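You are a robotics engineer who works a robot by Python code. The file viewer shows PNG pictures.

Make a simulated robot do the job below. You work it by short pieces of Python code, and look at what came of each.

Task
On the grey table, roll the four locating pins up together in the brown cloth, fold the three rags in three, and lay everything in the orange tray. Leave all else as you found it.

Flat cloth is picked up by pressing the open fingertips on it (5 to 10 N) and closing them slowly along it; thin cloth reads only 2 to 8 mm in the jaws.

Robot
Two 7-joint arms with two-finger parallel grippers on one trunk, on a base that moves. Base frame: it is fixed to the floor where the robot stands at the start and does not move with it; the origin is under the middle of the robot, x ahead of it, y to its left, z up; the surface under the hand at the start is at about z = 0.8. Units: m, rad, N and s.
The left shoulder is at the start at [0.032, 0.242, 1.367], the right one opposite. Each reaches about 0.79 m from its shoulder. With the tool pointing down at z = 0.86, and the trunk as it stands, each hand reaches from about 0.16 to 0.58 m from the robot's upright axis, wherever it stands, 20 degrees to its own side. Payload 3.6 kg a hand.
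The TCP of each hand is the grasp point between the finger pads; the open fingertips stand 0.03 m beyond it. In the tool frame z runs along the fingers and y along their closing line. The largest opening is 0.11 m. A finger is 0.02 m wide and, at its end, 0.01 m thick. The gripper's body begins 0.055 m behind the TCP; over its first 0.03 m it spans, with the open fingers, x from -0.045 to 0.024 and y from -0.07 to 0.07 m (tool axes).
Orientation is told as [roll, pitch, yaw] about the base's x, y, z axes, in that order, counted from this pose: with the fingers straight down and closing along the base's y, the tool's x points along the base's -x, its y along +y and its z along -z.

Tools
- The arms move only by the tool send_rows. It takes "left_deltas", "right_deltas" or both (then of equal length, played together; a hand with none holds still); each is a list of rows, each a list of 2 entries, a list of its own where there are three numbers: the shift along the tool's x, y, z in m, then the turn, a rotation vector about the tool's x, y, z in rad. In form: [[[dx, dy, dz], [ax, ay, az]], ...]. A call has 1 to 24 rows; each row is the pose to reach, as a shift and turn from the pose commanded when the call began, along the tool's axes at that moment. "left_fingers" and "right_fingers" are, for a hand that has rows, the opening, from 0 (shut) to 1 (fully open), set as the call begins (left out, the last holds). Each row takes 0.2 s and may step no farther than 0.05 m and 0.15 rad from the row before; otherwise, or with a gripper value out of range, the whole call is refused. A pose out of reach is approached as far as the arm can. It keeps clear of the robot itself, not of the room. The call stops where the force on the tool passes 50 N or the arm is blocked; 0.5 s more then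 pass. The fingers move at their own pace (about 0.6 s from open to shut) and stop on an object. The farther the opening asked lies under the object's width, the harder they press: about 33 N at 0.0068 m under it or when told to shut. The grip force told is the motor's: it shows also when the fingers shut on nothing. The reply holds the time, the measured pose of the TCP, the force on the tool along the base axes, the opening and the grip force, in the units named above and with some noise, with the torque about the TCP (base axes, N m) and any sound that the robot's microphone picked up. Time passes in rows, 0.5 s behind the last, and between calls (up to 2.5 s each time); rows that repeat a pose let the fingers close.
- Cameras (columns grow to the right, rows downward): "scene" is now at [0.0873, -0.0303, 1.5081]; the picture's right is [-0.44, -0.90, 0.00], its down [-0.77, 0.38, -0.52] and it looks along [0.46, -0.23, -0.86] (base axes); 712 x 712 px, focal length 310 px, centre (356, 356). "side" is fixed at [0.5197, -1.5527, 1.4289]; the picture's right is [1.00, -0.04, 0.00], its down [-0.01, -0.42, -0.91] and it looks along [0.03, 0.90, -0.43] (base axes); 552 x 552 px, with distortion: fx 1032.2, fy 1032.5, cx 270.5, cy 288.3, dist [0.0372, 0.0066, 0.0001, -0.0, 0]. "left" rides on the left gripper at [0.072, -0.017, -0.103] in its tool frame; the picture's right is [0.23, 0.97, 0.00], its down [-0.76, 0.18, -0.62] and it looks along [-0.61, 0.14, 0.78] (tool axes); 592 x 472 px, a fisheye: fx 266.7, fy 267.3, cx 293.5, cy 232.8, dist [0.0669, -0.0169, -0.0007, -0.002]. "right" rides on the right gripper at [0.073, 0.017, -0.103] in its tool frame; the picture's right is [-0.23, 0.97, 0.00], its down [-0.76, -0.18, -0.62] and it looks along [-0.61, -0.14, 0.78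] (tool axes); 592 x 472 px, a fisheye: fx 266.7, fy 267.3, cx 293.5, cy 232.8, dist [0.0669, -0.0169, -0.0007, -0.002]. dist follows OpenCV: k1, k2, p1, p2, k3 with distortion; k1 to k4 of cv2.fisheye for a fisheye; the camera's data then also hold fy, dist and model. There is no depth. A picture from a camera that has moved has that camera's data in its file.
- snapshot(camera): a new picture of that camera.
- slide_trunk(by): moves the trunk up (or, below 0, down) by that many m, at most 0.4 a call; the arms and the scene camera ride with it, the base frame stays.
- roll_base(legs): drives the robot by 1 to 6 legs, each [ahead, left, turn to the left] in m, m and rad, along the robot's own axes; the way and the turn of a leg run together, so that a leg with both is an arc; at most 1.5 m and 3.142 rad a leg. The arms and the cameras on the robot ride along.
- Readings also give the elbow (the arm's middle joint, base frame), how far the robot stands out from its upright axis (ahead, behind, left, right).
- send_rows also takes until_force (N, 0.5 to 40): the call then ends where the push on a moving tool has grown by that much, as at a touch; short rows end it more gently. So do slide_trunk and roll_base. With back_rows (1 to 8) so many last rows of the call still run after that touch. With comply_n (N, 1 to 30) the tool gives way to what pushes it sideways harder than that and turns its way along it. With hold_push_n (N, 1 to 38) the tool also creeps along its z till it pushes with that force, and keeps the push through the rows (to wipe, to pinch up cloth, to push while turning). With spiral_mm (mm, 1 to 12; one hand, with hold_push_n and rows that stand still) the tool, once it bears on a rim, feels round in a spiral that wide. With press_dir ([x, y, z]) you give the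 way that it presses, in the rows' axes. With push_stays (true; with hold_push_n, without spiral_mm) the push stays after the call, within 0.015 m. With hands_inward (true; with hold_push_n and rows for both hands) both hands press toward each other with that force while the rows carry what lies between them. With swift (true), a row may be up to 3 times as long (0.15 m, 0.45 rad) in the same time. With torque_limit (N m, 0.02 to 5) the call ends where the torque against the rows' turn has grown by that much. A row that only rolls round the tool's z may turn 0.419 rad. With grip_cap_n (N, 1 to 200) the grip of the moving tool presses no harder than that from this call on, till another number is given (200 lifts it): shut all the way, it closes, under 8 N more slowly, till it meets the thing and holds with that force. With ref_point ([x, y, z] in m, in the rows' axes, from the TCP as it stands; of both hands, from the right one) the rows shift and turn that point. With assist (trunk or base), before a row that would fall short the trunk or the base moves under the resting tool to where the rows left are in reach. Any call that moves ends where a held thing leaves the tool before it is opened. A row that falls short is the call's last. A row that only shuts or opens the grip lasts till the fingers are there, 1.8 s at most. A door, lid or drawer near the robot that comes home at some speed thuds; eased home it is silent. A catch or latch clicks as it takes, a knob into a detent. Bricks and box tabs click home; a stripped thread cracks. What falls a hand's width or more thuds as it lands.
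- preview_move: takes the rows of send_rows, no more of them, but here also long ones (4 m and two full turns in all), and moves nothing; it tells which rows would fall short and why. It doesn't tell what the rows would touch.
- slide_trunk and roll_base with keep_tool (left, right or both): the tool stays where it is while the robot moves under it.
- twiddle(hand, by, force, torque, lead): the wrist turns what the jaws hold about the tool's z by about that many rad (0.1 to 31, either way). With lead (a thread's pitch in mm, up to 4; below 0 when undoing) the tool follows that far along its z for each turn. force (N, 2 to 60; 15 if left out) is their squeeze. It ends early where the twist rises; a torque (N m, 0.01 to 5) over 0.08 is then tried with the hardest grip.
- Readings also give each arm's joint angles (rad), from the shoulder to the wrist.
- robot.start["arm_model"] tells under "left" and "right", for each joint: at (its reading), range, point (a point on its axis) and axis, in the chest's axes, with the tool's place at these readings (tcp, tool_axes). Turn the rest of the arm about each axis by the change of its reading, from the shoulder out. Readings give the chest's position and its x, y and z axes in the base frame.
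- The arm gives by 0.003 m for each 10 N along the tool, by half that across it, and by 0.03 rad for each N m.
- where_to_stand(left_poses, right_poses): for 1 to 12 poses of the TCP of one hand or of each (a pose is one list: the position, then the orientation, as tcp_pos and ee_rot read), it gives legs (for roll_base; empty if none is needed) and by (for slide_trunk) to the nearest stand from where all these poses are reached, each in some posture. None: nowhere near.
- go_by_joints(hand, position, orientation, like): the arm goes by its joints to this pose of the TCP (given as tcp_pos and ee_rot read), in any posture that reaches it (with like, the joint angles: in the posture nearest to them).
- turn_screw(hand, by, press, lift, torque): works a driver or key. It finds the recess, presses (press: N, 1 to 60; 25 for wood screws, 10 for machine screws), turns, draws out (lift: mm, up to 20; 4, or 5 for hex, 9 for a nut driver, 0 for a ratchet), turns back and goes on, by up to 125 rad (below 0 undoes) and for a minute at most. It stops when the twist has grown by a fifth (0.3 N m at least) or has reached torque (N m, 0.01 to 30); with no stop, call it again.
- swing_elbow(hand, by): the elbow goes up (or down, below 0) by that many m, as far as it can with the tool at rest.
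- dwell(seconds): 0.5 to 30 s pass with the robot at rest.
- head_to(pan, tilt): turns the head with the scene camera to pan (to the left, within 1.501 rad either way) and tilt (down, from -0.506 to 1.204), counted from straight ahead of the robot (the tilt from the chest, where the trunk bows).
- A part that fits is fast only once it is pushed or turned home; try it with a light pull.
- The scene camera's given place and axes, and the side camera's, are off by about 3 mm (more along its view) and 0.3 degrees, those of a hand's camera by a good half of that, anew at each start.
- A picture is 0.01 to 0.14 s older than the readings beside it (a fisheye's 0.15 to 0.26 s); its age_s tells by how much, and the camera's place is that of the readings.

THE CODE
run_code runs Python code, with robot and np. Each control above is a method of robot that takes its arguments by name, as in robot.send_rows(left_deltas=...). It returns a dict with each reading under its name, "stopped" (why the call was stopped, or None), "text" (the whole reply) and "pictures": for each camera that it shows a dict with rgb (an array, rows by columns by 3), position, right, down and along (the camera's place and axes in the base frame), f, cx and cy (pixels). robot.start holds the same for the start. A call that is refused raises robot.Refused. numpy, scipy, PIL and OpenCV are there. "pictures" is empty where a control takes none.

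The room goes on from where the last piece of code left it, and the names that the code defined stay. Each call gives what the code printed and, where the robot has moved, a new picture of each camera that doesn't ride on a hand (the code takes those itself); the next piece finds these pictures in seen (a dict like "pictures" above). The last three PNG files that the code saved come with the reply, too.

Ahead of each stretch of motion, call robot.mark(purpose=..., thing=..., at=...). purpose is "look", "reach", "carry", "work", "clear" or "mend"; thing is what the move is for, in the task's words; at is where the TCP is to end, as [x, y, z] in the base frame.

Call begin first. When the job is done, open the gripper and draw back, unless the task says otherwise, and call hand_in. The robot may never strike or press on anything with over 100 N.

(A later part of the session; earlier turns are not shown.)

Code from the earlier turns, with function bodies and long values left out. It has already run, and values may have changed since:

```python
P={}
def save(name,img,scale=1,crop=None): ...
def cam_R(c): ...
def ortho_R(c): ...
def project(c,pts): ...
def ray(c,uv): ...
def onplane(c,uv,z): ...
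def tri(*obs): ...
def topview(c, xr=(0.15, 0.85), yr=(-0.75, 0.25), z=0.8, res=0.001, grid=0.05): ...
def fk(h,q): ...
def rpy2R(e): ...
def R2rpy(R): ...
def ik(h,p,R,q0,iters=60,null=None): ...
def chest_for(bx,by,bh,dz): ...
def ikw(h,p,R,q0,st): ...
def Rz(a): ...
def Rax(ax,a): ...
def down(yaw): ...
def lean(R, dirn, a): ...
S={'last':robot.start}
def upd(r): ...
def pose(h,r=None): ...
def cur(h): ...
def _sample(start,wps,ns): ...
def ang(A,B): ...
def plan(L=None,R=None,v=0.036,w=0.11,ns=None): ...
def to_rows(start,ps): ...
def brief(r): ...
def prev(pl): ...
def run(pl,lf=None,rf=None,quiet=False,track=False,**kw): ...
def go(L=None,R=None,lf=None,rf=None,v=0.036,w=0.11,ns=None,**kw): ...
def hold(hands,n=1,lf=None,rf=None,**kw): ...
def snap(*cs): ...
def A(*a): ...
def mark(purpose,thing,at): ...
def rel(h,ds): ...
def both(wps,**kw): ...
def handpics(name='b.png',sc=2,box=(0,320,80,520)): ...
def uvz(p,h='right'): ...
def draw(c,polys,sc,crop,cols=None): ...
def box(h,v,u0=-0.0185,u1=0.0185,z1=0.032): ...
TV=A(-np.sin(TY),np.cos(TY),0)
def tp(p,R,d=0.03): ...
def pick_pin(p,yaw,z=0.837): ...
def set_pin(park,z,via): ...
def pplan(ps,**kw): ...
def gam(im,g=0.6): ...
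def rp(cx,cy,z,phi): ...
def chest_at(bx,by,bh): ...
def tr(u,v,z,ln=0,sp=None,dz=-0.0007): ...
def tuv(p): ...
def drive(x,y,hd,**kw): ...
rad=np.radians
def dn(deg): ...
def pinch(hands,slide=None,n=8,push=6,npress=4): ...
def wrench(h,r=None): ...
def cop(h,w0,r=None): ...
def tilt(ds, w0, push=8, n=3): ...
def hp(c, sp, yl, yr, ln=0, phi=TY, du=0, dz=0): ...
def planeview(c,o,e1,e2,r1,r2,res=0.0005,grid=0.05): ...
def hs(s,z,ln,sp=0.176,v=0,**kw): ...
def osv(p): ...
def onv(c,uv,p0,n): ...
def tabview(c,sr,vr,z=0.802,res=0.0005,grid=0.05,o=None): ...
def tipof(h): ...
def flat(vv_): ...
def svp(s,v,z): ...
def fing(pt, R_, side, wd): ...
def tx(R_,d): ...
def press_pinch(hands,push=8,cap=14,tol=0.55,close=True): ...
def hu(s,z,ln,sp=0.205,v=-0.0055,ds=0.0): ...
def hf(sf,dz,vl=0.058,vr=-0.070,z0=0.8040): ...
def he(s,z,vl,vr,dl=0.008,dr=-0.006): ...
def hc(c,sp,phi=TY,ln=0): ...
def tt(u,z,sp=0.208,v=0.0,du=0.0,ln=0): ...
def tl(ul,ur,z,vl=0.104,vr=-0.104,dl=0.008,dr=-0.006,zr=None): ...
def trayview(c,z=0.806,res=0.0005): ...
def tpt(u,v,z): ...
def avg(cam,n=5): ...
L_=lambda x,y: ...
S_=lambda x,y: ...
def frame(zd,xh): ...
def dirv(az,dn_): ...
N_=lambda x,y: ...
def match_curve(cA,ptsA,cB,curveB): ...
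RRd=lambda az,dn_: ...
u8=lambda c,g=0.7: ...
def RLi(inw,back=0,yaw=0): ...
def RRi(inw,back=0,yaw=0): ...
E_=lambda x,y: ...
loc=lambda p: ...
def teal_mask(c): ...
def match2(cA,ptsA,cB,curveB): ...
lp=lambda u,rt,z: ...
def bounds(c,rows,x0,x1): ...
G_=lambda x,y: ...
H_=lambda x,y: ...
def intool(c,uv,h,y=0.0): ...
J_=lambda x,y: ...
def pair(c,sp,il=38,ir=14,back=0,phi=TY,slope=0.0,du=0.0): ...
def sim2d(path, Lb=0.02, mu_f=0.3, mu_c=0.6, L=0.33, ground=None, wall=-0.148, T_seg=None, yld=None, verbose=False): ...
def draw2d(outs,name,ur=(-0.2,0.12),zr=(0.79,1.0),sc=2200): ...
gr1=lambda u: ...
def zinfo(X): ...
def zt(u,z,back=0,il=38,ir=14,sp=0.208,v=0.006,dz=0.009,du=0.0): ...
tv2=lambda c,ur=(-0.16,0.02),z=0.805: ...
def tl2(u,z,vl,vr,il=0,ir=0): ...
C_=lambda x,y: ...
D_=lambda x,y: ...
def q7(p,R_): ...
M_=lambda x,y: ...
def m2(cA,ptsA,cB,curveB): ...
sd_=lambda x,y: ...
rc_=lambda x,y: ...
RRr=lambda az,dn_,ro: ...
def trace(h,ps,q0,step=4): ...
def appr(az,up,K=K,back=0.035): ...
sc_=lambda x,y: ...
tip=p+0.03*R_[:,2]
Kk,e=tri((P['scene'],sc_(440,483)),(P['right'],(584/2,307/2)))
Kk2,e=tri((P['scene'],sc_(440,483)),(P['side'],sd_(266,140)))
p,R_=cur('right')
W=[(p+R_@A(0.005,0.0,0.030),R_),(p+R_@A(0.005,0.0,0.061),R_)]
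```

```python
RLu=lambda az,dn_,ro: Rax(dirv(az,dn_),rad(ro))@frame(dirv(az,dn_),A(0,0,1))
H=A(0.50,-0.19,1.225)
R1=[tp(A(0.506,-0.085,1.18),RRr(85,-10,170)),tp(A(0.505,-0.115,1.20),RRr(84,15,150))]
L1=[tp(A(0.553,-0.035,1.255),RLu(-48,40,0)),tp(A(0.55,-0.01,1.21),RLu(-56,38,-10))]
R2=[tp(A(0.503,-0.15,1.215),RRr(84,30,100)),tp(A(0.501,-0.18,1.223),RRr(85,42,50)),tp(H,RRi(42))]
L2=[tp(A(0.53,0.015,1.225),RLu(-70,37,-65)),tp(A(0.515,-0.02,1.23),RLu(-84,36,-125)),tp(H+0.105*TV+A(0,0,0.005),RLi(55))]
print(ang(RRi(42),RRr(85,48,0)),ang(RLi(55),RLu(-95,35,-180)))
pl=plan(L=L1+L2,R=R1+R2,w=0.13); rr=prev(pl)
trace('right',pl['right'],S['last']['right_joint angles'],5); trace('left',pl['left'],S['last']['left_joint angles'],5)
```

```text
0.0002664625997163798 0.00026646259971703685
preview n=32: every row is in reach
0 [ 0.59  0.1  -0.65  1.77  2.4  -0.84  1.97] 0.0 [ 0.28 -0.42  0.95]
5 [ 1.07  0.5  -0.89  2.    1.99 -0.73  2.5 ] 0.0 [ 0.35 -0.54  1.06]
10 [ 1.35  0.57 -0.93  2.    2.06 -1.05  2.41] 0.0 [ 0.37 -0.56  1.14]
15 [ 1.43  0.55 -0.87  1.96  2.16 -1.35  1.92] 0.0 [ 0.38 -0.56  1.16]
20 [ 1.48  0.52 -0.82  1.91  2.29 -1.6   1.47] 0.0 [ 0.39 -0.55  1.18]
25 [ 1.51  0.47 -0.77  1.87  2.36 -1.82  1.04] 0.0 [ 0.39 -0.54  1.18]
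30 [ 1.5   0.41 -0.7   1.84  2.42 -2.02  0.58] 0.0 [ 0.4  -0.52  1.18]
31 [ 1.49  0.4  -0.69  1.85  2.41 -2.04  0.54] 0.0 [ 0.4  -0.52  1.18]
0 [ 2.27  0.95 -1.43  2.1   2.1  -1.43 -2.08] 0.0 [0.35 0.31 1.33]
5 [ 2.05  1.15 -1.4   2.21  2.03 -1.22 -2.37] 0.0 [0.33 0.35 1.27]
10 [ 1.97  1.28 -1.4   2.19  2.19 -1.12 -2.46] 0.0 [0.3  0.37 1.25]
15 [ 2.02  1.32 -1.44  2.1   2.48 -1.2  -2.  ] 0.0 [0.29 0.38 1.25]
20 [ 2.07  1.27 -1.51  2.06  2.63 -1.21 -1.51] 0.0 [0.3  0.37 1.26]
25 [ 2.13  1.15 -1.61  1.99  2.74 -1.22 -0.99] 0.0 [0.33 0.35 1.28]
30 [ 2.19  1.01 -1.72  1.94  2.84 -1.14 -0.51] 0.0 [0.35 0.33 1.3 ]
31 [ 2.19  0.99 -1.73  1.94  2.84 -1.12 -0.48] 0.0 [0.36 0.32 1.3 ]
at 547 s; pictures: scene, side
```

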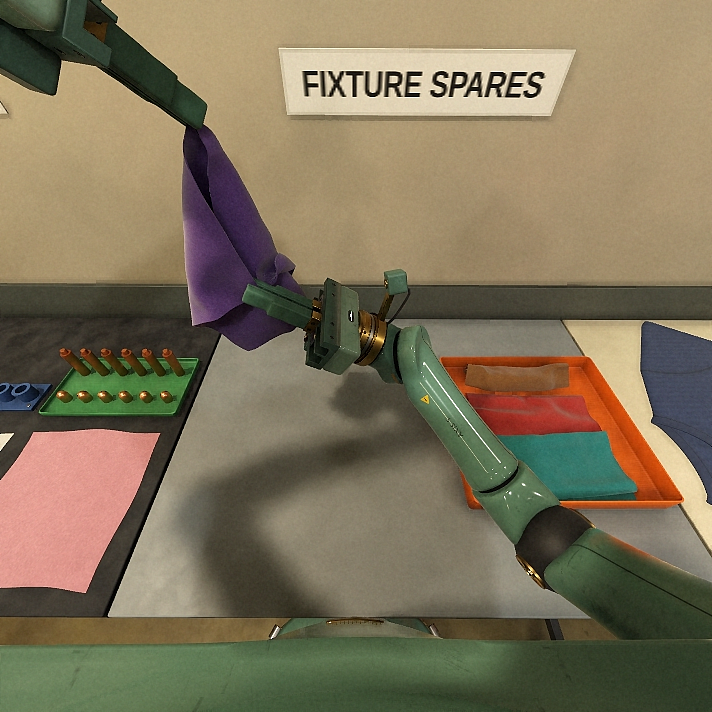

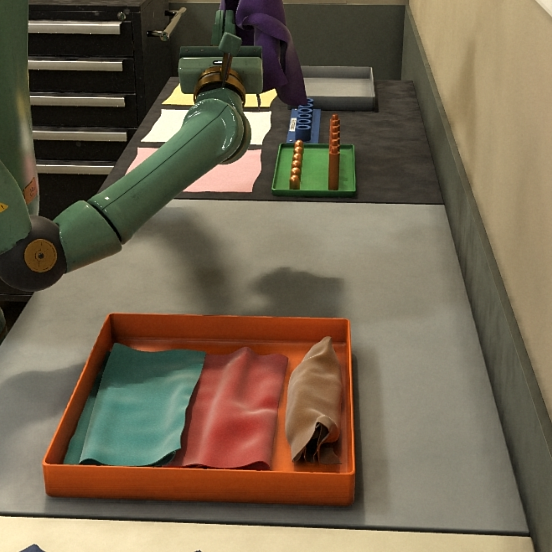

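```python
mark('carry','purple rag',R2[-1][0])
r=run(plan(L=L1,R=R1,w=0.125))
if r['stopped'] is None and r['right_grip_width']>0.0012:
    r=run(plan(L=L2,R=R2,w=0.13),lf=0.036)
avg('scene',3); avg('side',3); avg('right',3); avg('left',3)
handpics('a.png',1.5,(0,400,60,540))
save('b.png',u8('scene',0.6),3.5,(230,170,500,480))
save('c.png',u8('side',0.55),3,(120,0,400,320))
```

```text
t=549.6 stop=None
 l p=[0.5371, 0.0107, 1.2288] rpy=[0.217 0.892 2.44 ] F=[ 2.5 -0.3  0.4] w=0.0021 g=14.0 q=[ 1.96  1.25 -1.38  2.22  2.08 -1.13 -2.5 ] el=[0.31 0.37 1.25]
 r p=[0.5015, -0.1441, 1.2077] rpy=[ 1.077  0.992 -0.532] F=[0.4 0.2 0.1] w=0.0020 g=20.5 q=[ 1.28  0.55 -0.92  2.02  1.98 -0.96  2.58] el=[ 0.37 -0.55  1.12]
  left joints allow a turn about the tool's z of: [0.524, -5.934] | right joints allow a turn about the tool's z of: [1.222, -5.934] (wall 12s)
t=554.9 stop=None
 l p=[0.512, -0.0603, 1.2473] rpy=[ 0.007 -0.96  -1.665] F=[2.  0.4 1.1] w=0.0361 g=0.2 q=[ 2.09  1.   -1.6   1.94  2.79 -1.17 -0.41] el=[0.36 0.33 1.29]
 r p=[0.498, -0.2106, 1.247] rpy=[ 0.004 -0.735  1.482] F=[-0.1 -0.1  0.1] w=0.0020 g=20.4 q=[ 1.49  0.4  -0.69  1.85  2.42 -2.04  0.55] el=[ 0.4  -0.52  1.18]
  left joints allow a turn about the tool's z of: [4.014, -3.491] | right joints allow a turn about the tool's z of: [3.316, -4.014] (wall 27s)
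at 556 s; pictures: scene, side, a.png, b.png, c.png
```

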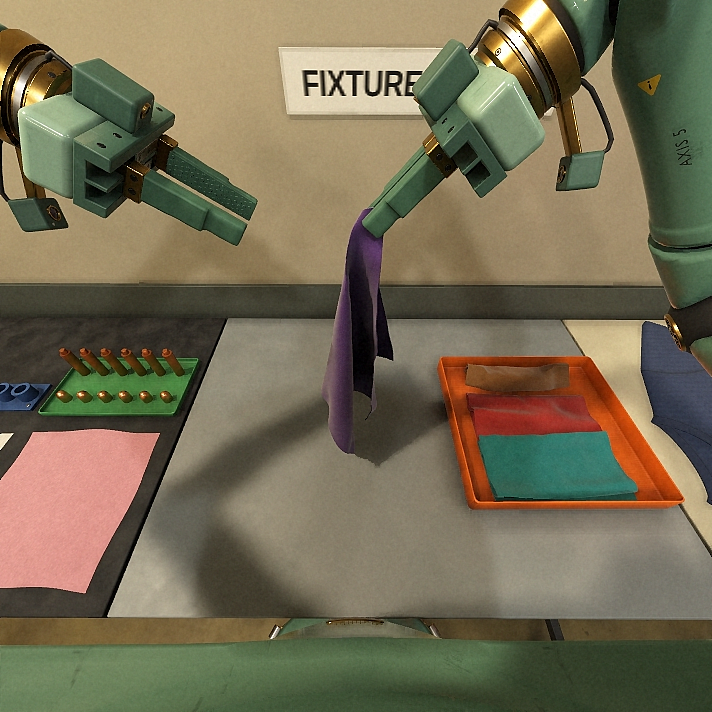

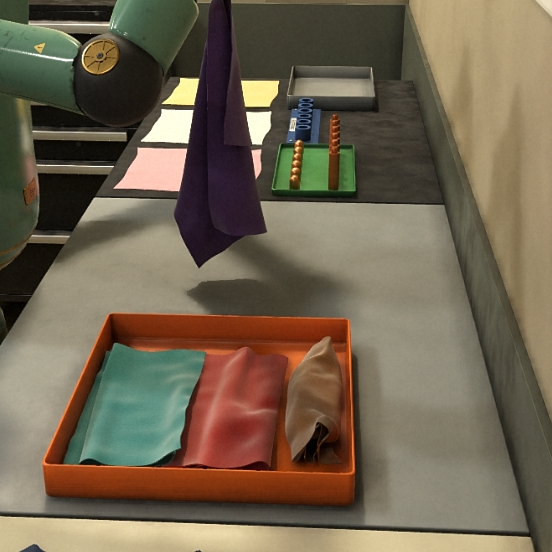

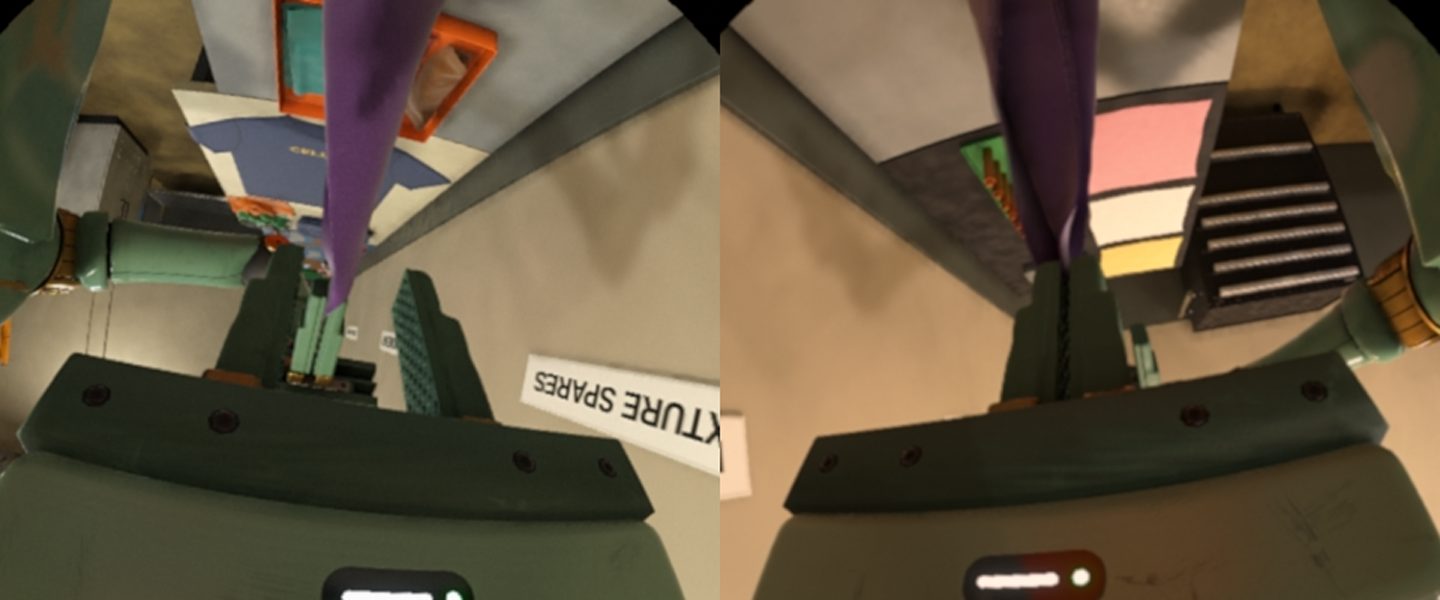

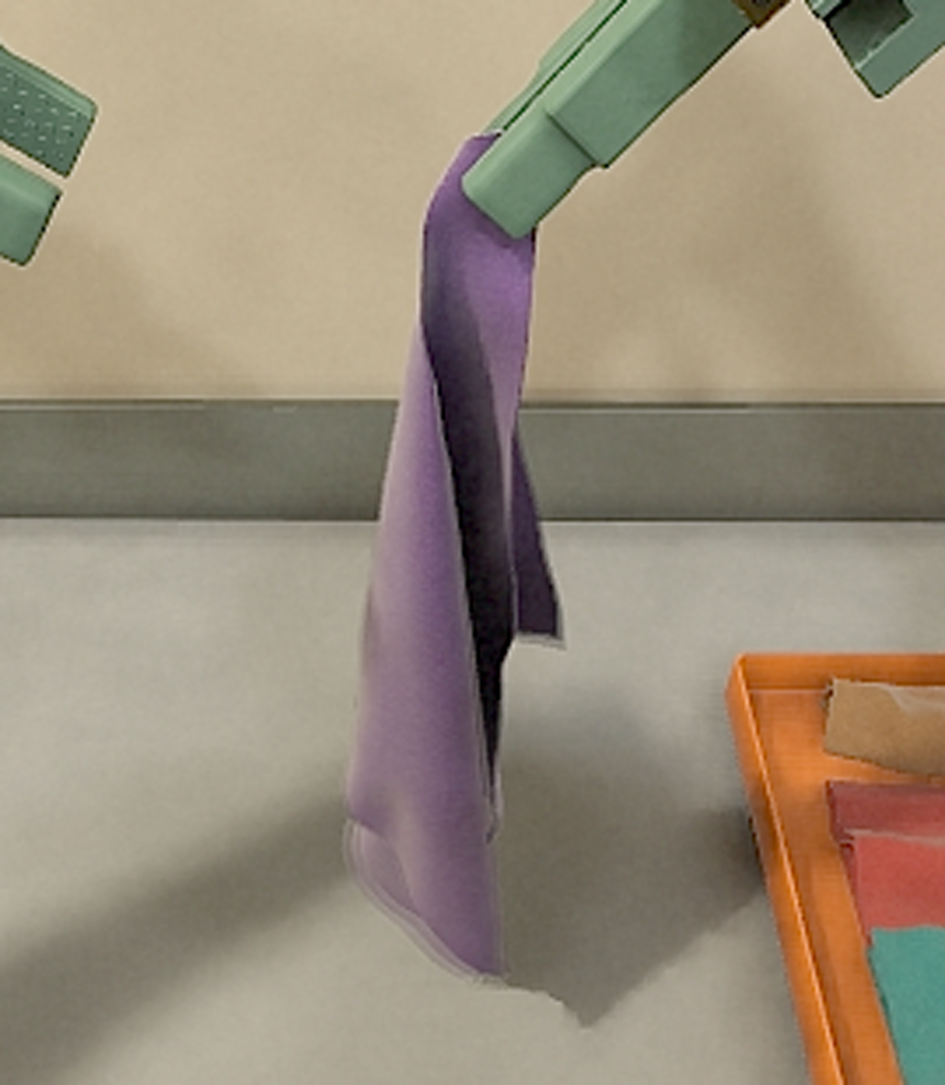

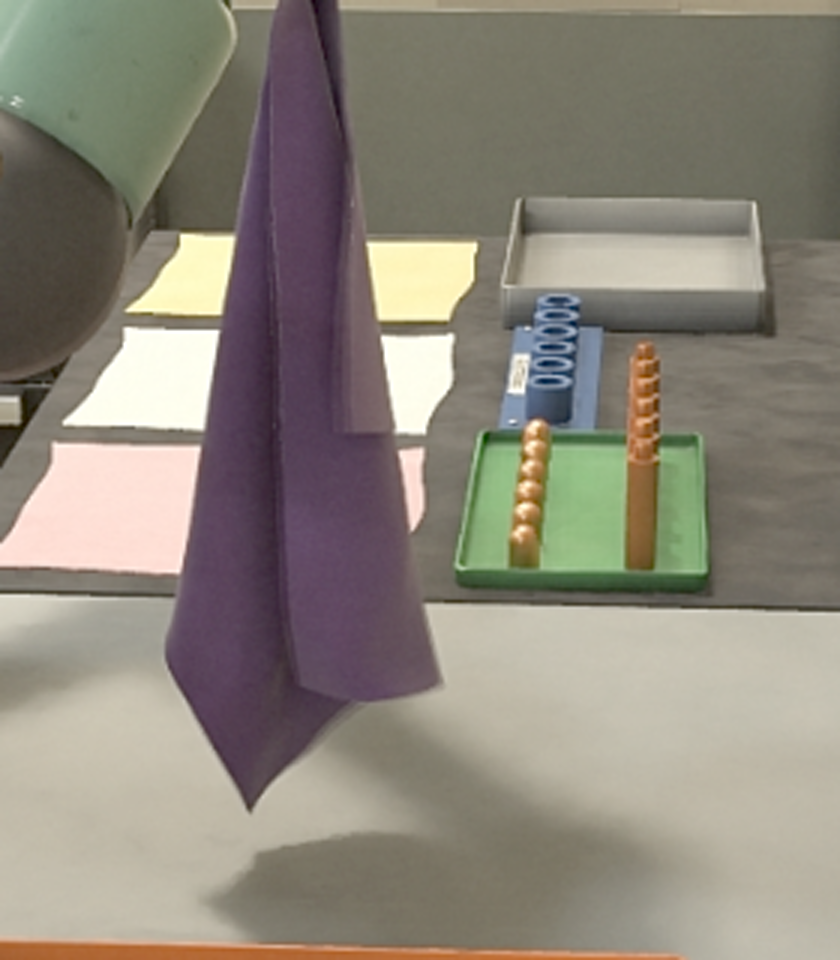

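```python
avg('scene',5); avg('side',5); avg('right',5); avg('left',5)
save('a.png',np.hstack([u8('left',0.55)[0:280,200:380],u8('right',0.5)[0:280,200:380]]),4)
save('b.png',u8('scene',0.5),7,(320,185,420,330))
save('c.png',u8('side',0.45),6,(180,0,290,170))
print(tipof('right'),tipof('left'))
```

```text
[ 0.5   -0.19   1.225] [ 0.509 -0.085  1.23 ]
at 560 s; pictures: a.png, b.png, c.png
```

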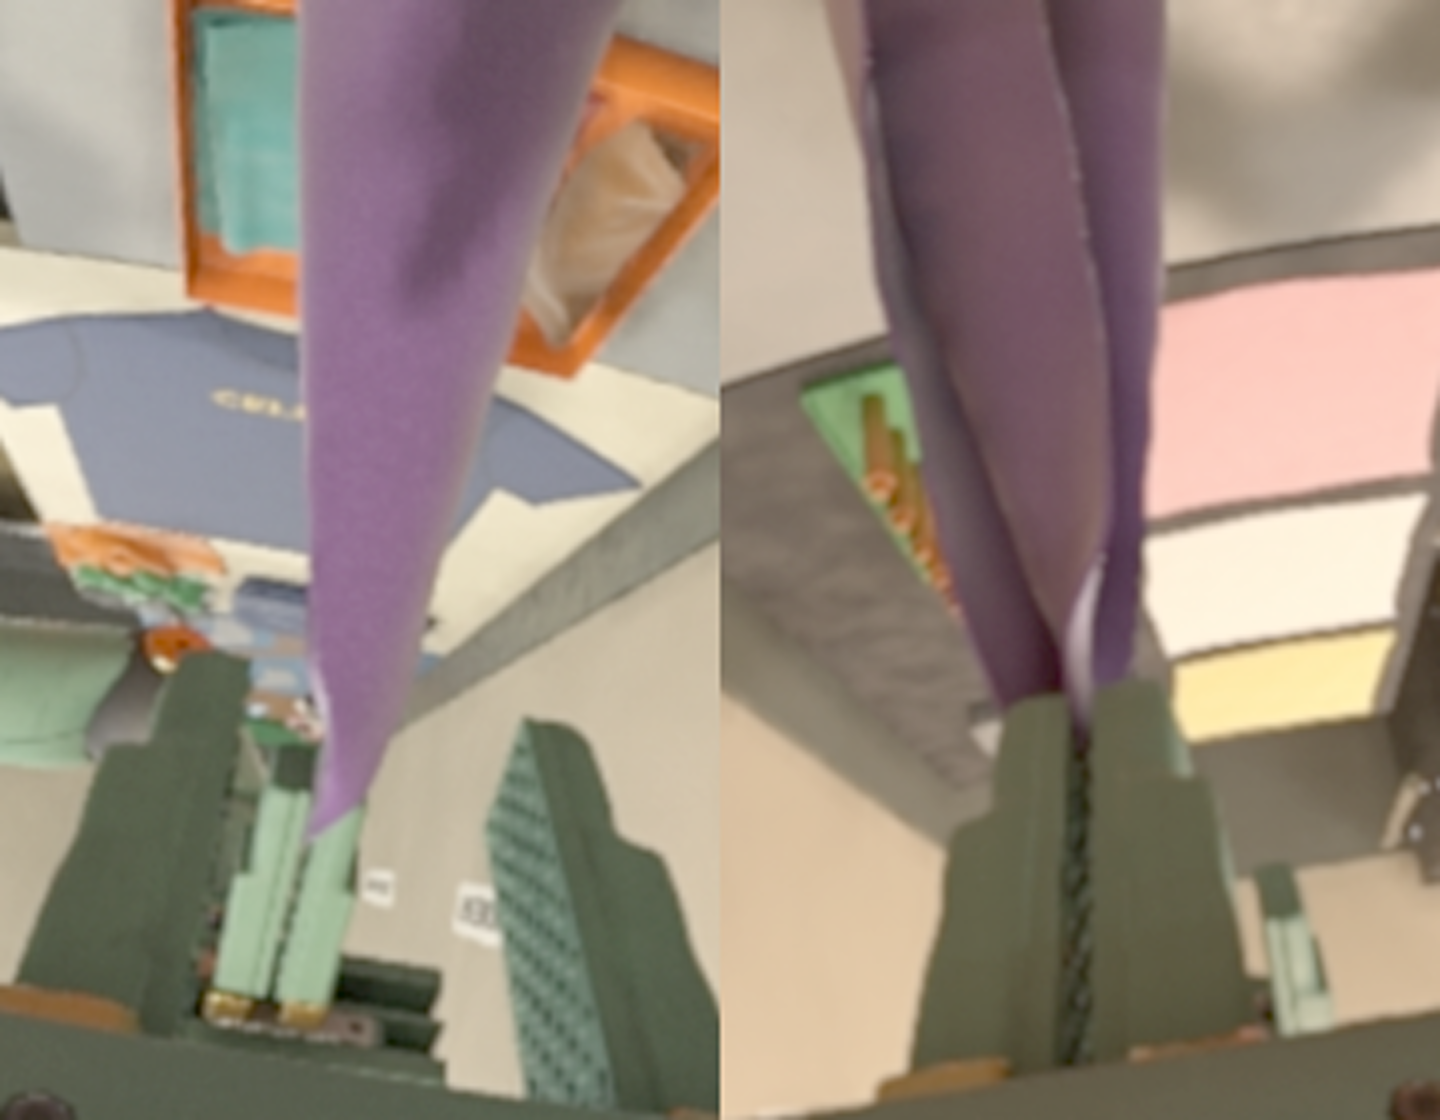

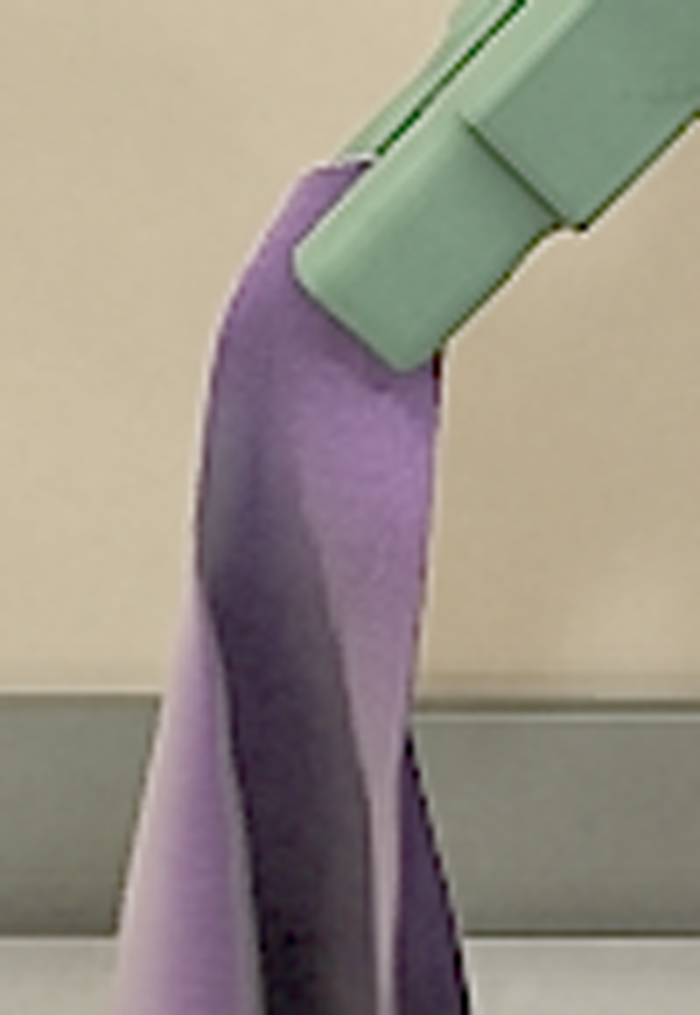

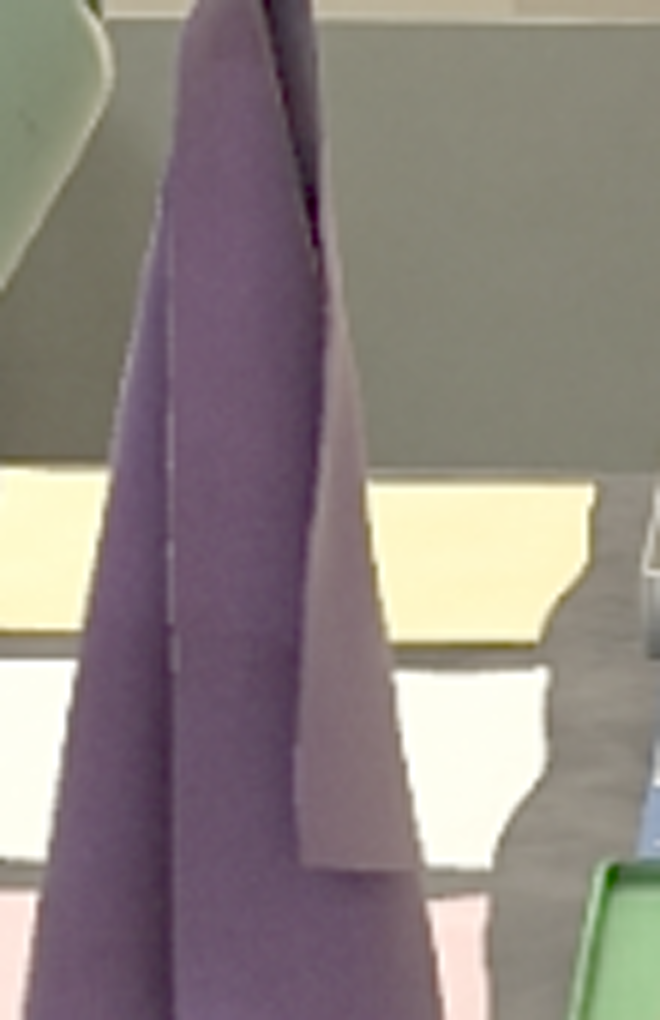

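```python
WR=[tp(H,RRi(-6))]
WL=[tp(H+0.085*TV+A(0.008,0,-0.018),RLi(76))]
pl=plan(L=WL,R=WR,w=0.11); rr=prev(pl)
if 'every row' in rr['text']:
    mark('reach','short edge of the purple rag',WL[-1][0])
    r=run(pl)
    avg('scene',4); avg('side',4); avg('right',4); avg('left',4)
    save('a.png',np.hstack([u8('left',0.55)[0:280,200:380],u8('right',0.5)[0:280,200:380]]),4)
    save('b.png',u8('scene',0.5),5,(260,170,440,400))
    save('c.png',u8('side',0.45),4,(150,0,320,280))
```

```text
preview n=8: right hand would fall short: row 8 (row 8: joint 5 at its end (1 is at the shoulder); short by 0.004 m and 0.105 rad; another posture of the arm reaches the last pose; with assist the robot looks for a place from which the rows are in reach)
at 560 s; pictures: scene, side
```

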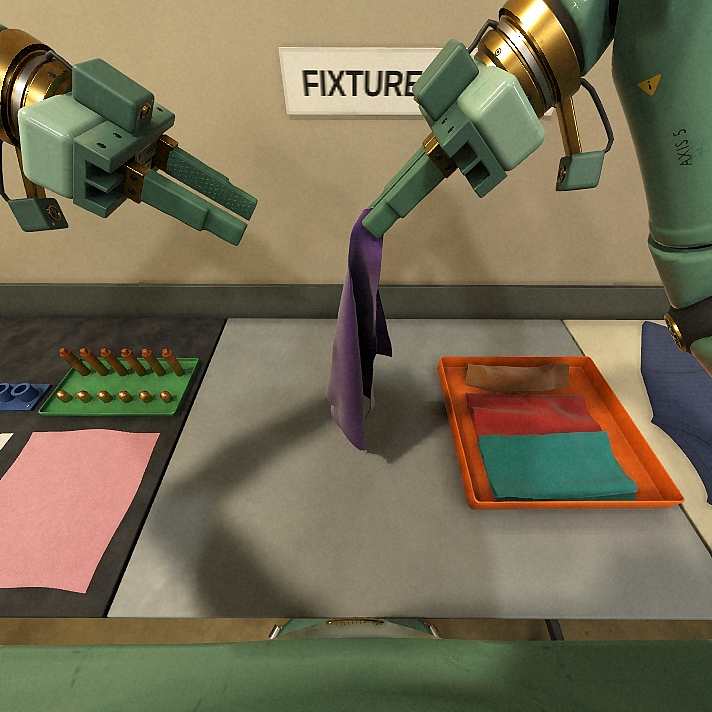

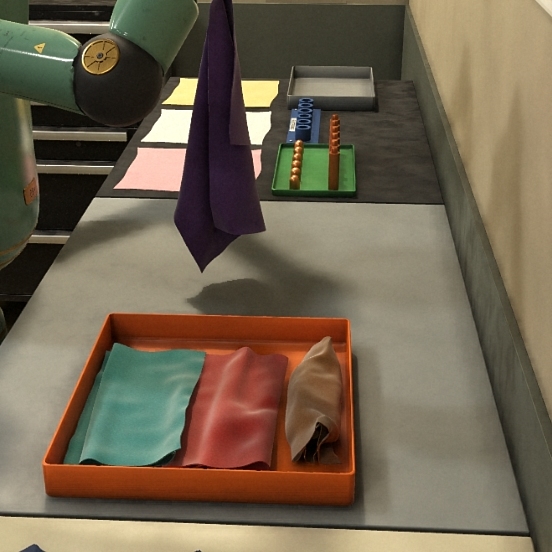

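```python
for Hn,inw,back,yaw in [(H,-6,15,0),(H+A(0,-0.03,-0.02),-8,12,0),(H+A(0,-0.04,-0.02),-12,15,10),(H+A(0.0,-0.06,-0.02),-15,15,10)]:
    WR=[tp(Hn,RRi(inw,back,yaw))]
    WL=[tp(Hn+0.09*TV+A(0.008,0,-0.02),RLi(78))]
    pl=plan(L=WL,R=WR,w=0.11); print(np.round(Hn,3),inw,back,yaw); rr=prev(pl)
    trace('right',pl['right'],S['last']['right_joint angles'],50); trace('left',pl['left'],S['last']['left_joint angles'],50)
```

```text
[ 0.5   -0.19   1.225] -6 15 0
preview n=8: every row is in reach
0 [ 1.54  0.4  -0.74  1.84  2.43 -2.08  0.58] 0.0 [ 0.41 -0.52  1.19]
7 [ 2.14  0.17 -1.36  1.64  2.71 -2.44  0.88] 0.0 [ 0.4  -0.44  1.36]
0 [ 2.07  1.01 -1.6   1.95  2.79 -1.13 -0.44] 0.0 [0.36 0.33 1.28]
7 [ 1.57  1.07 -1.3   2.    2.86 -0.87 -0.83] 0.0 [0.36 0.34 1.2 ]
[ 0.5   -0.22   1.205] -8 12 0
preview n=9: every row is in reach
0 [ 1.53  0.4  -0.73  1.84  2.43 -2.08  0.57] 0.0 [ 0.4  -0.52  1.19]
8 [ 2.11  0.24 -1.39  1.69  2.74 -2.46  0.87] 0.0 [ 0.4  -0.46  1.34]
0 [ 2.07  1.01 -1.6   1.95  2.78 -1.13 -0.43] 0.0 [0.36 0.33 1.28]
8 [ 1.64  1.01 -1.45  2.01  2.86 -0.74 -0.94] 0.0 [0.38 0.32 1.21]
[ 0.5   -0.23   1.205] -12 15 10
preview n=10: every row is in reach
0 [ 1.53  0.4  -0.73  1.84  2.43 -2.08  0.56] 0.0 [ 0.4  -0.52  1.19]
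9 [ 2.13  0.24 -1.42  1.72  2.77 -2.53  0.77] 0.0 [ 0.39 -0.46  1.35]
0 [ 2.07  1.   -1.6   1.95  2.78 -1.13 -0.43] 0.0 [0.36 0.33 1.29]
9 [ 1.64  0.98 -1.45  2.01  2.83 -0.71 -0.93] 0.0 [0.38 0.32 1.21]
[ 0.5   -0.25   1.205] -15 15 10
preview n=10: every row is in reach
0 [ 1.53  0.4  -0.73  1.84  2.44 -2.08  0.56] 0.0 [ 0.4  -0.52  1.19]
9 [ 2.16  0.27 -1.46  1.74  2.81 -2.56  0.78] 0.0 [ 0.39 -0.47  1.36]
0 [ 2.07  1.   -1.6   1.95  2.78 -1.13 -0.43] 0.0 [0.36 0.32 1.29]
9 [ 1.64  0.92 -1.46  2.    2.78 -0.66 -0.9 ] 0.0 [0.39 0.31 1.21]
at 560 s; pictures: scene, side
```

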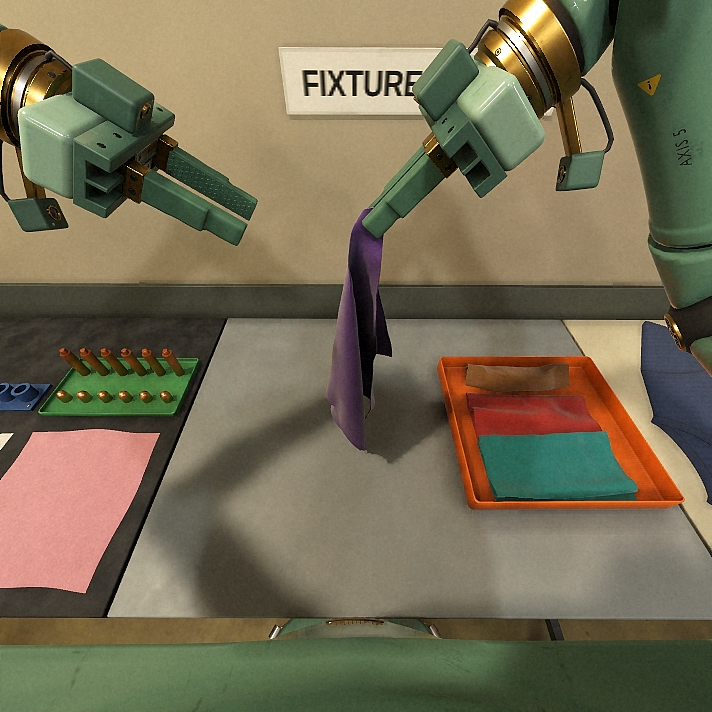

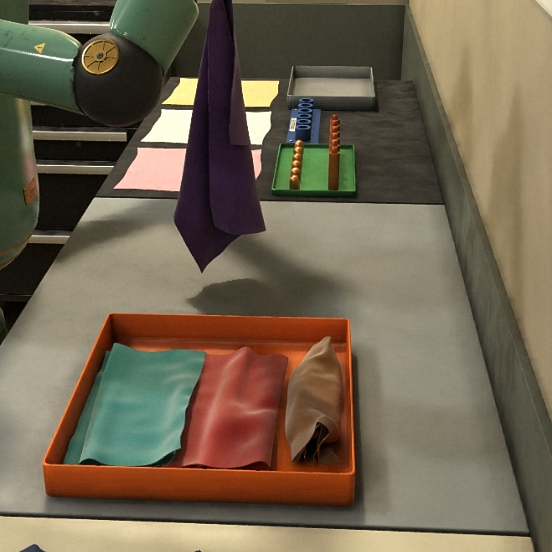

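```python
H=A(0.50,-0.23,1.21)
WR=[tp(H,RRi(-12,15,8))]
WL=[tp(H+0.085*TV+A(0.008,0,-0.02),RLi(78))]
pl=plan(L=WL,R=WR,w=0.10); rr=prev(pl)
if 'every row' in rr['text']:
    mark('reach','short edge of the purple rag',WL[-1][0])
    r=run(pl)
    avg('scene',4); avg('side',4); avg('right',4); avg('left',4)
    save('a.png',np.hstack([u8('left',0.55)[0:280,200:380],u8('right',0.5)[0:280,200:380]]),4)
    save('b.png',u8('scene',0.5),5,(300,170,480,400))
    save('c.png',u8('side',0.45),4,(150,0,320,310))
```

```text
preview n=10: every row is in reach
t=562.1 stop=None
 l p=[0.519, -0.1157, 1.1965] rpy=[ 0.028 -1.361 -1.689] F=[3.1 0.2 1.1] w=0.0361 g=0.1 q=[ 1.43  0.93 -1.17  2.    2.62 -0.81 -0.69] el=[0.39 0.31 1.17]
 r p=[0.4926, -0.2235, 1.2386] rpy=[-0.241  0.237  1.566] F=[ 0.2  0.2 -0.4] w=0.0019 g=20.0 q=[ 2.23  0.25 -1.51  1.71  2.72 -2.37  0.66] el=[ 0.38 -0.46  1.37]
  left joints allow a turn about the tool's z of: [3.665, -3.84] | right joints allow a turn about the tool's z of: [3.142, -3.84] (wall 12s)
at 564 s; pictures: scene, side, a.png, b.png, c.png
```

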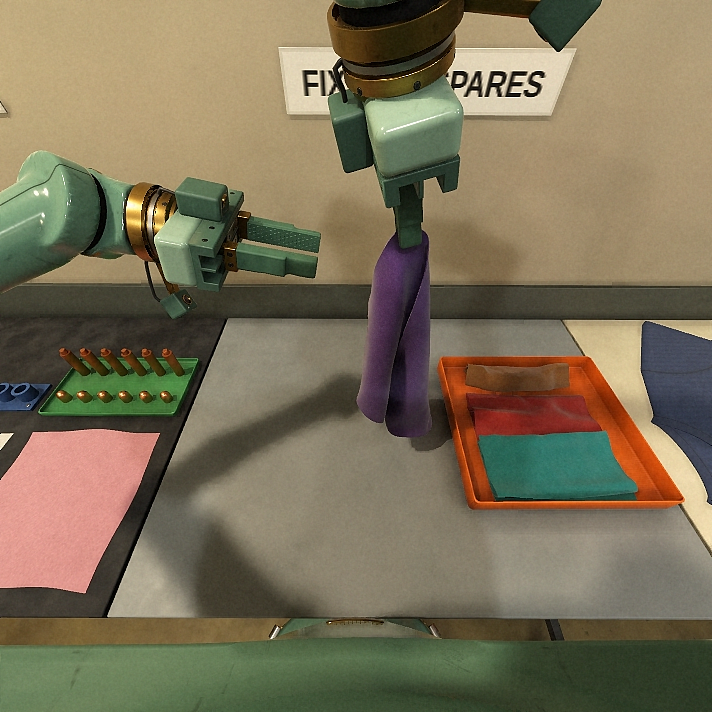

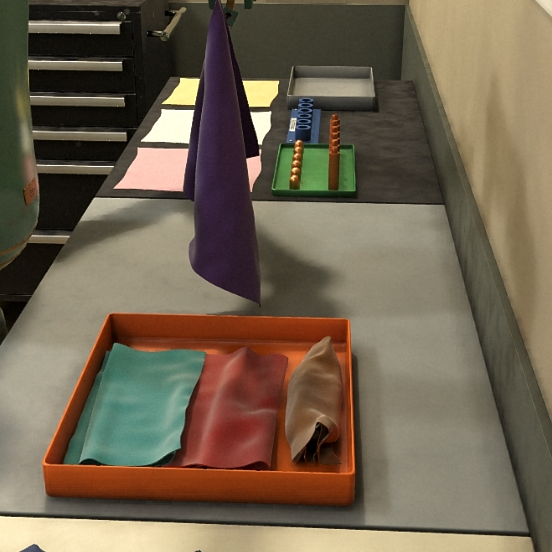

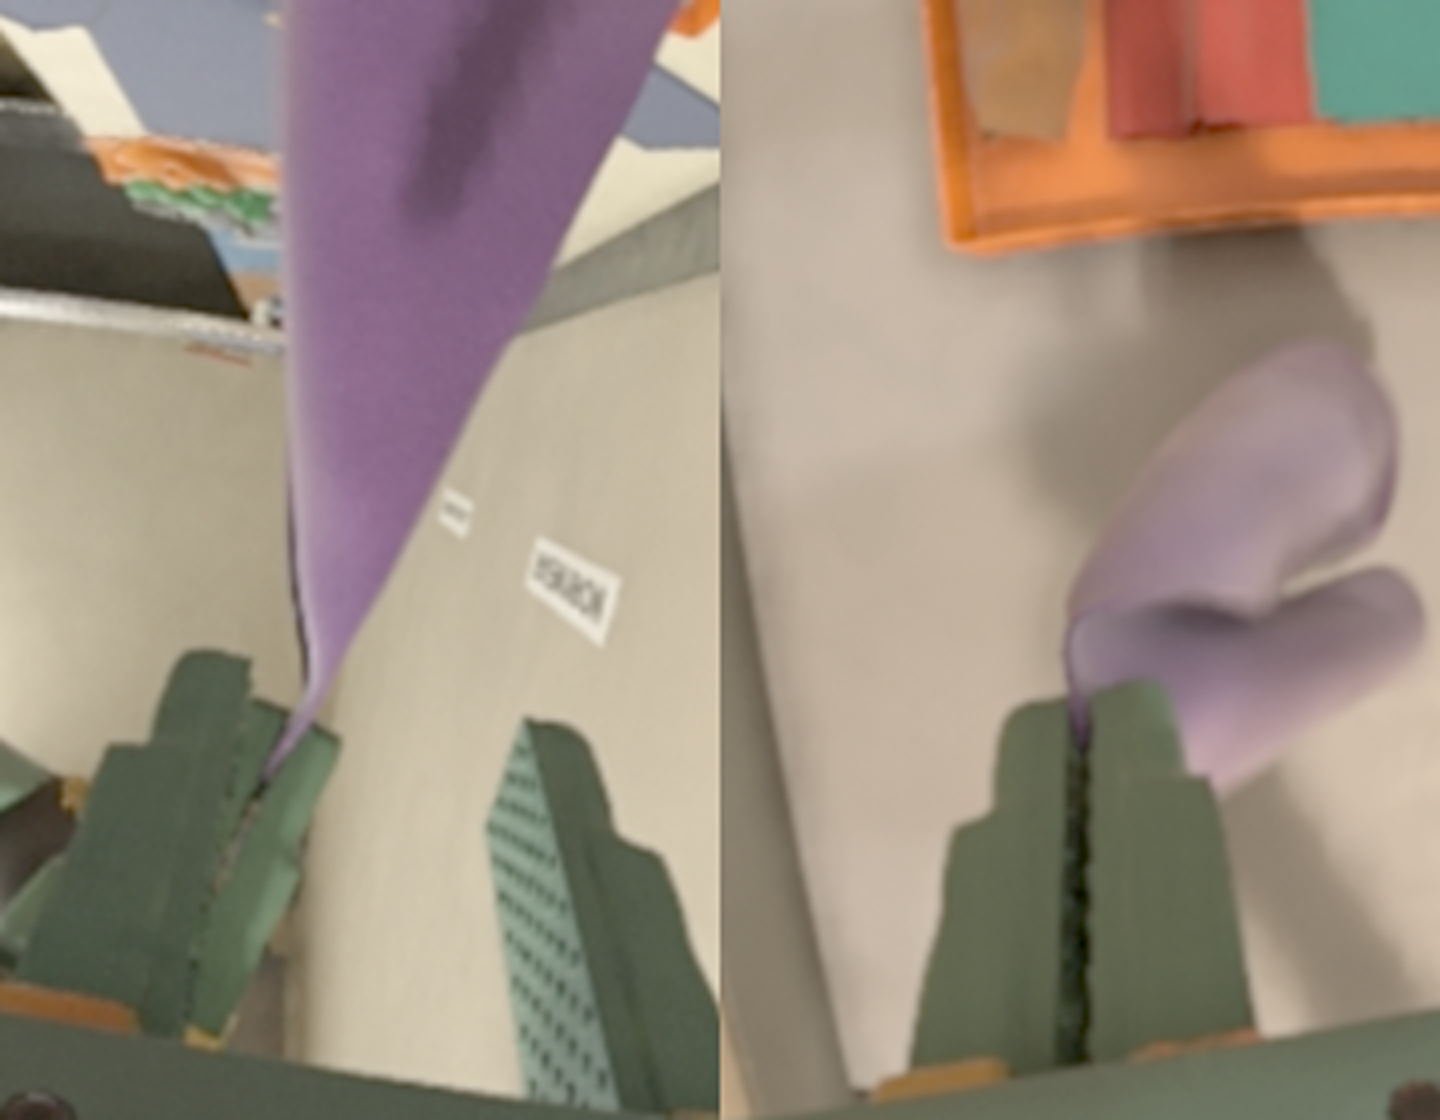

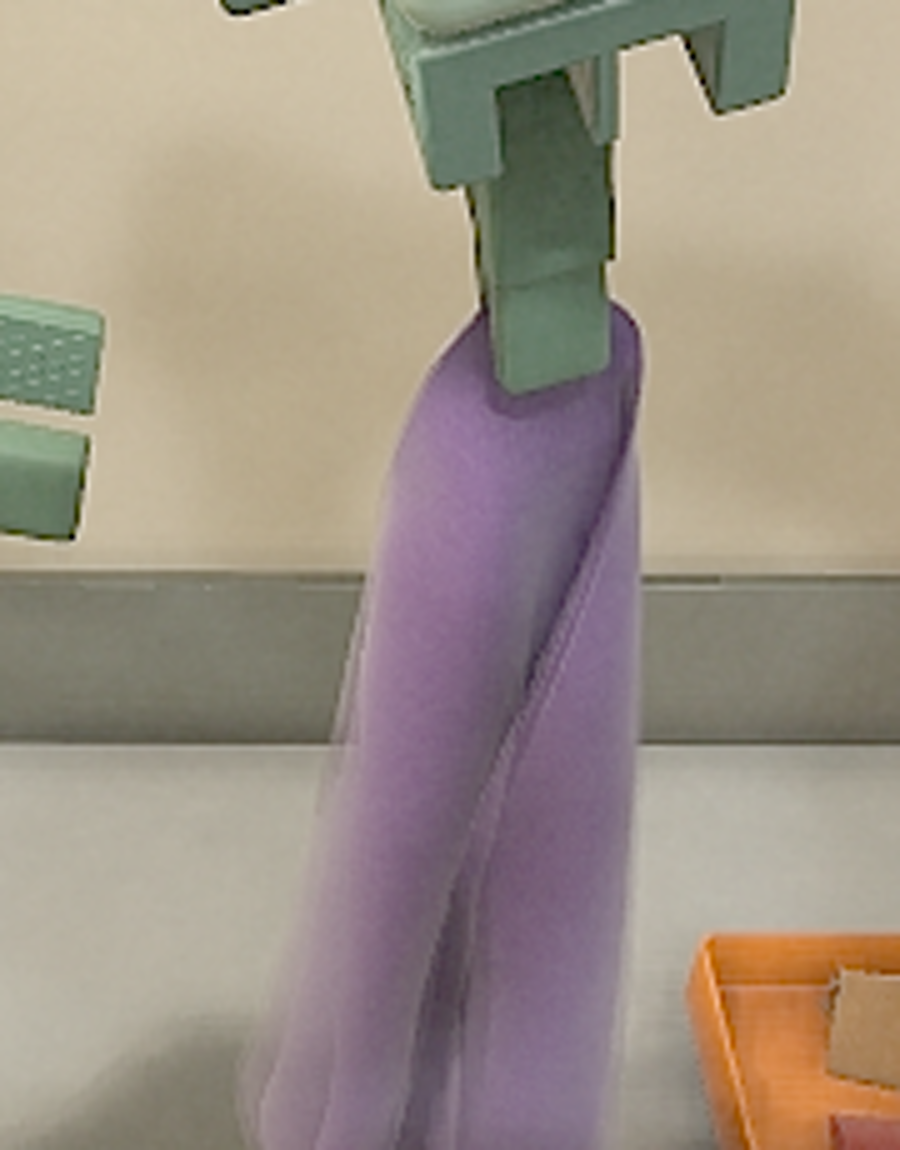

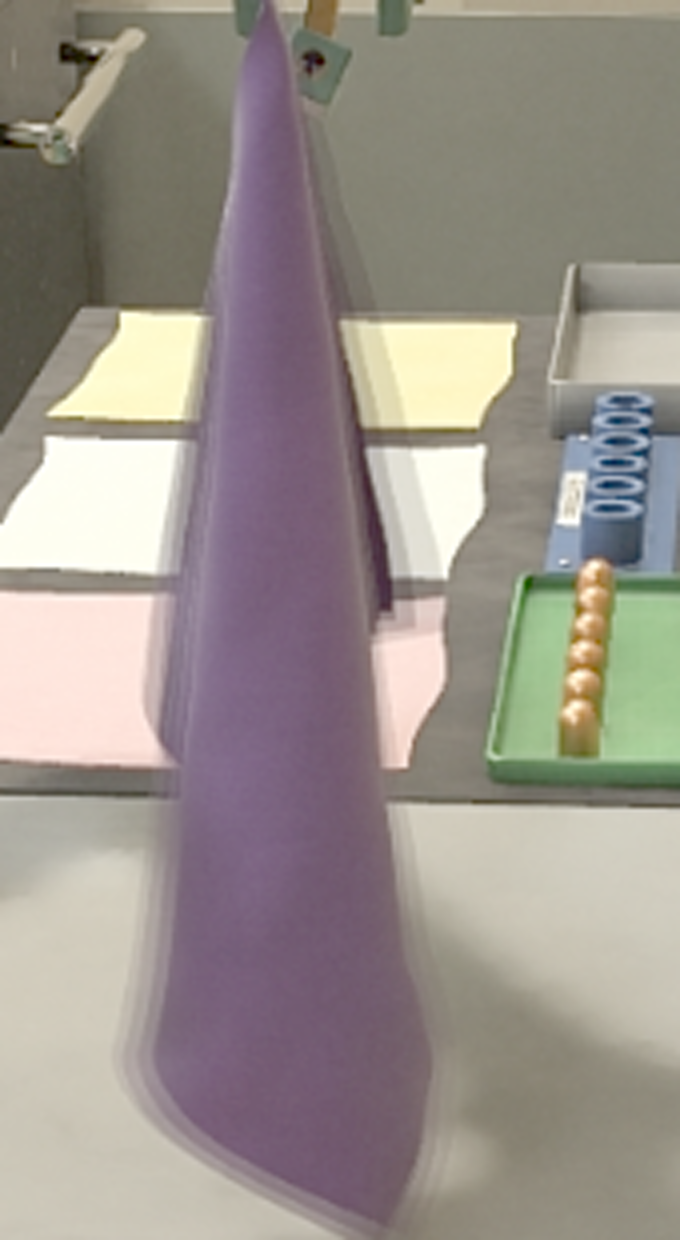

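```python
avg('scene',5); avg('side',5); avg('left',5)
save('a.png',u8('left',0.55),3,(180,0,480,280))
save('b.png',u8('scene',0.5),6,(330,200,460,400))
save('c.png',u8('side',0.45),5,(170,0,290,200))
```

```text
at 567 s; pictures: a.png, b.png, c.png
```

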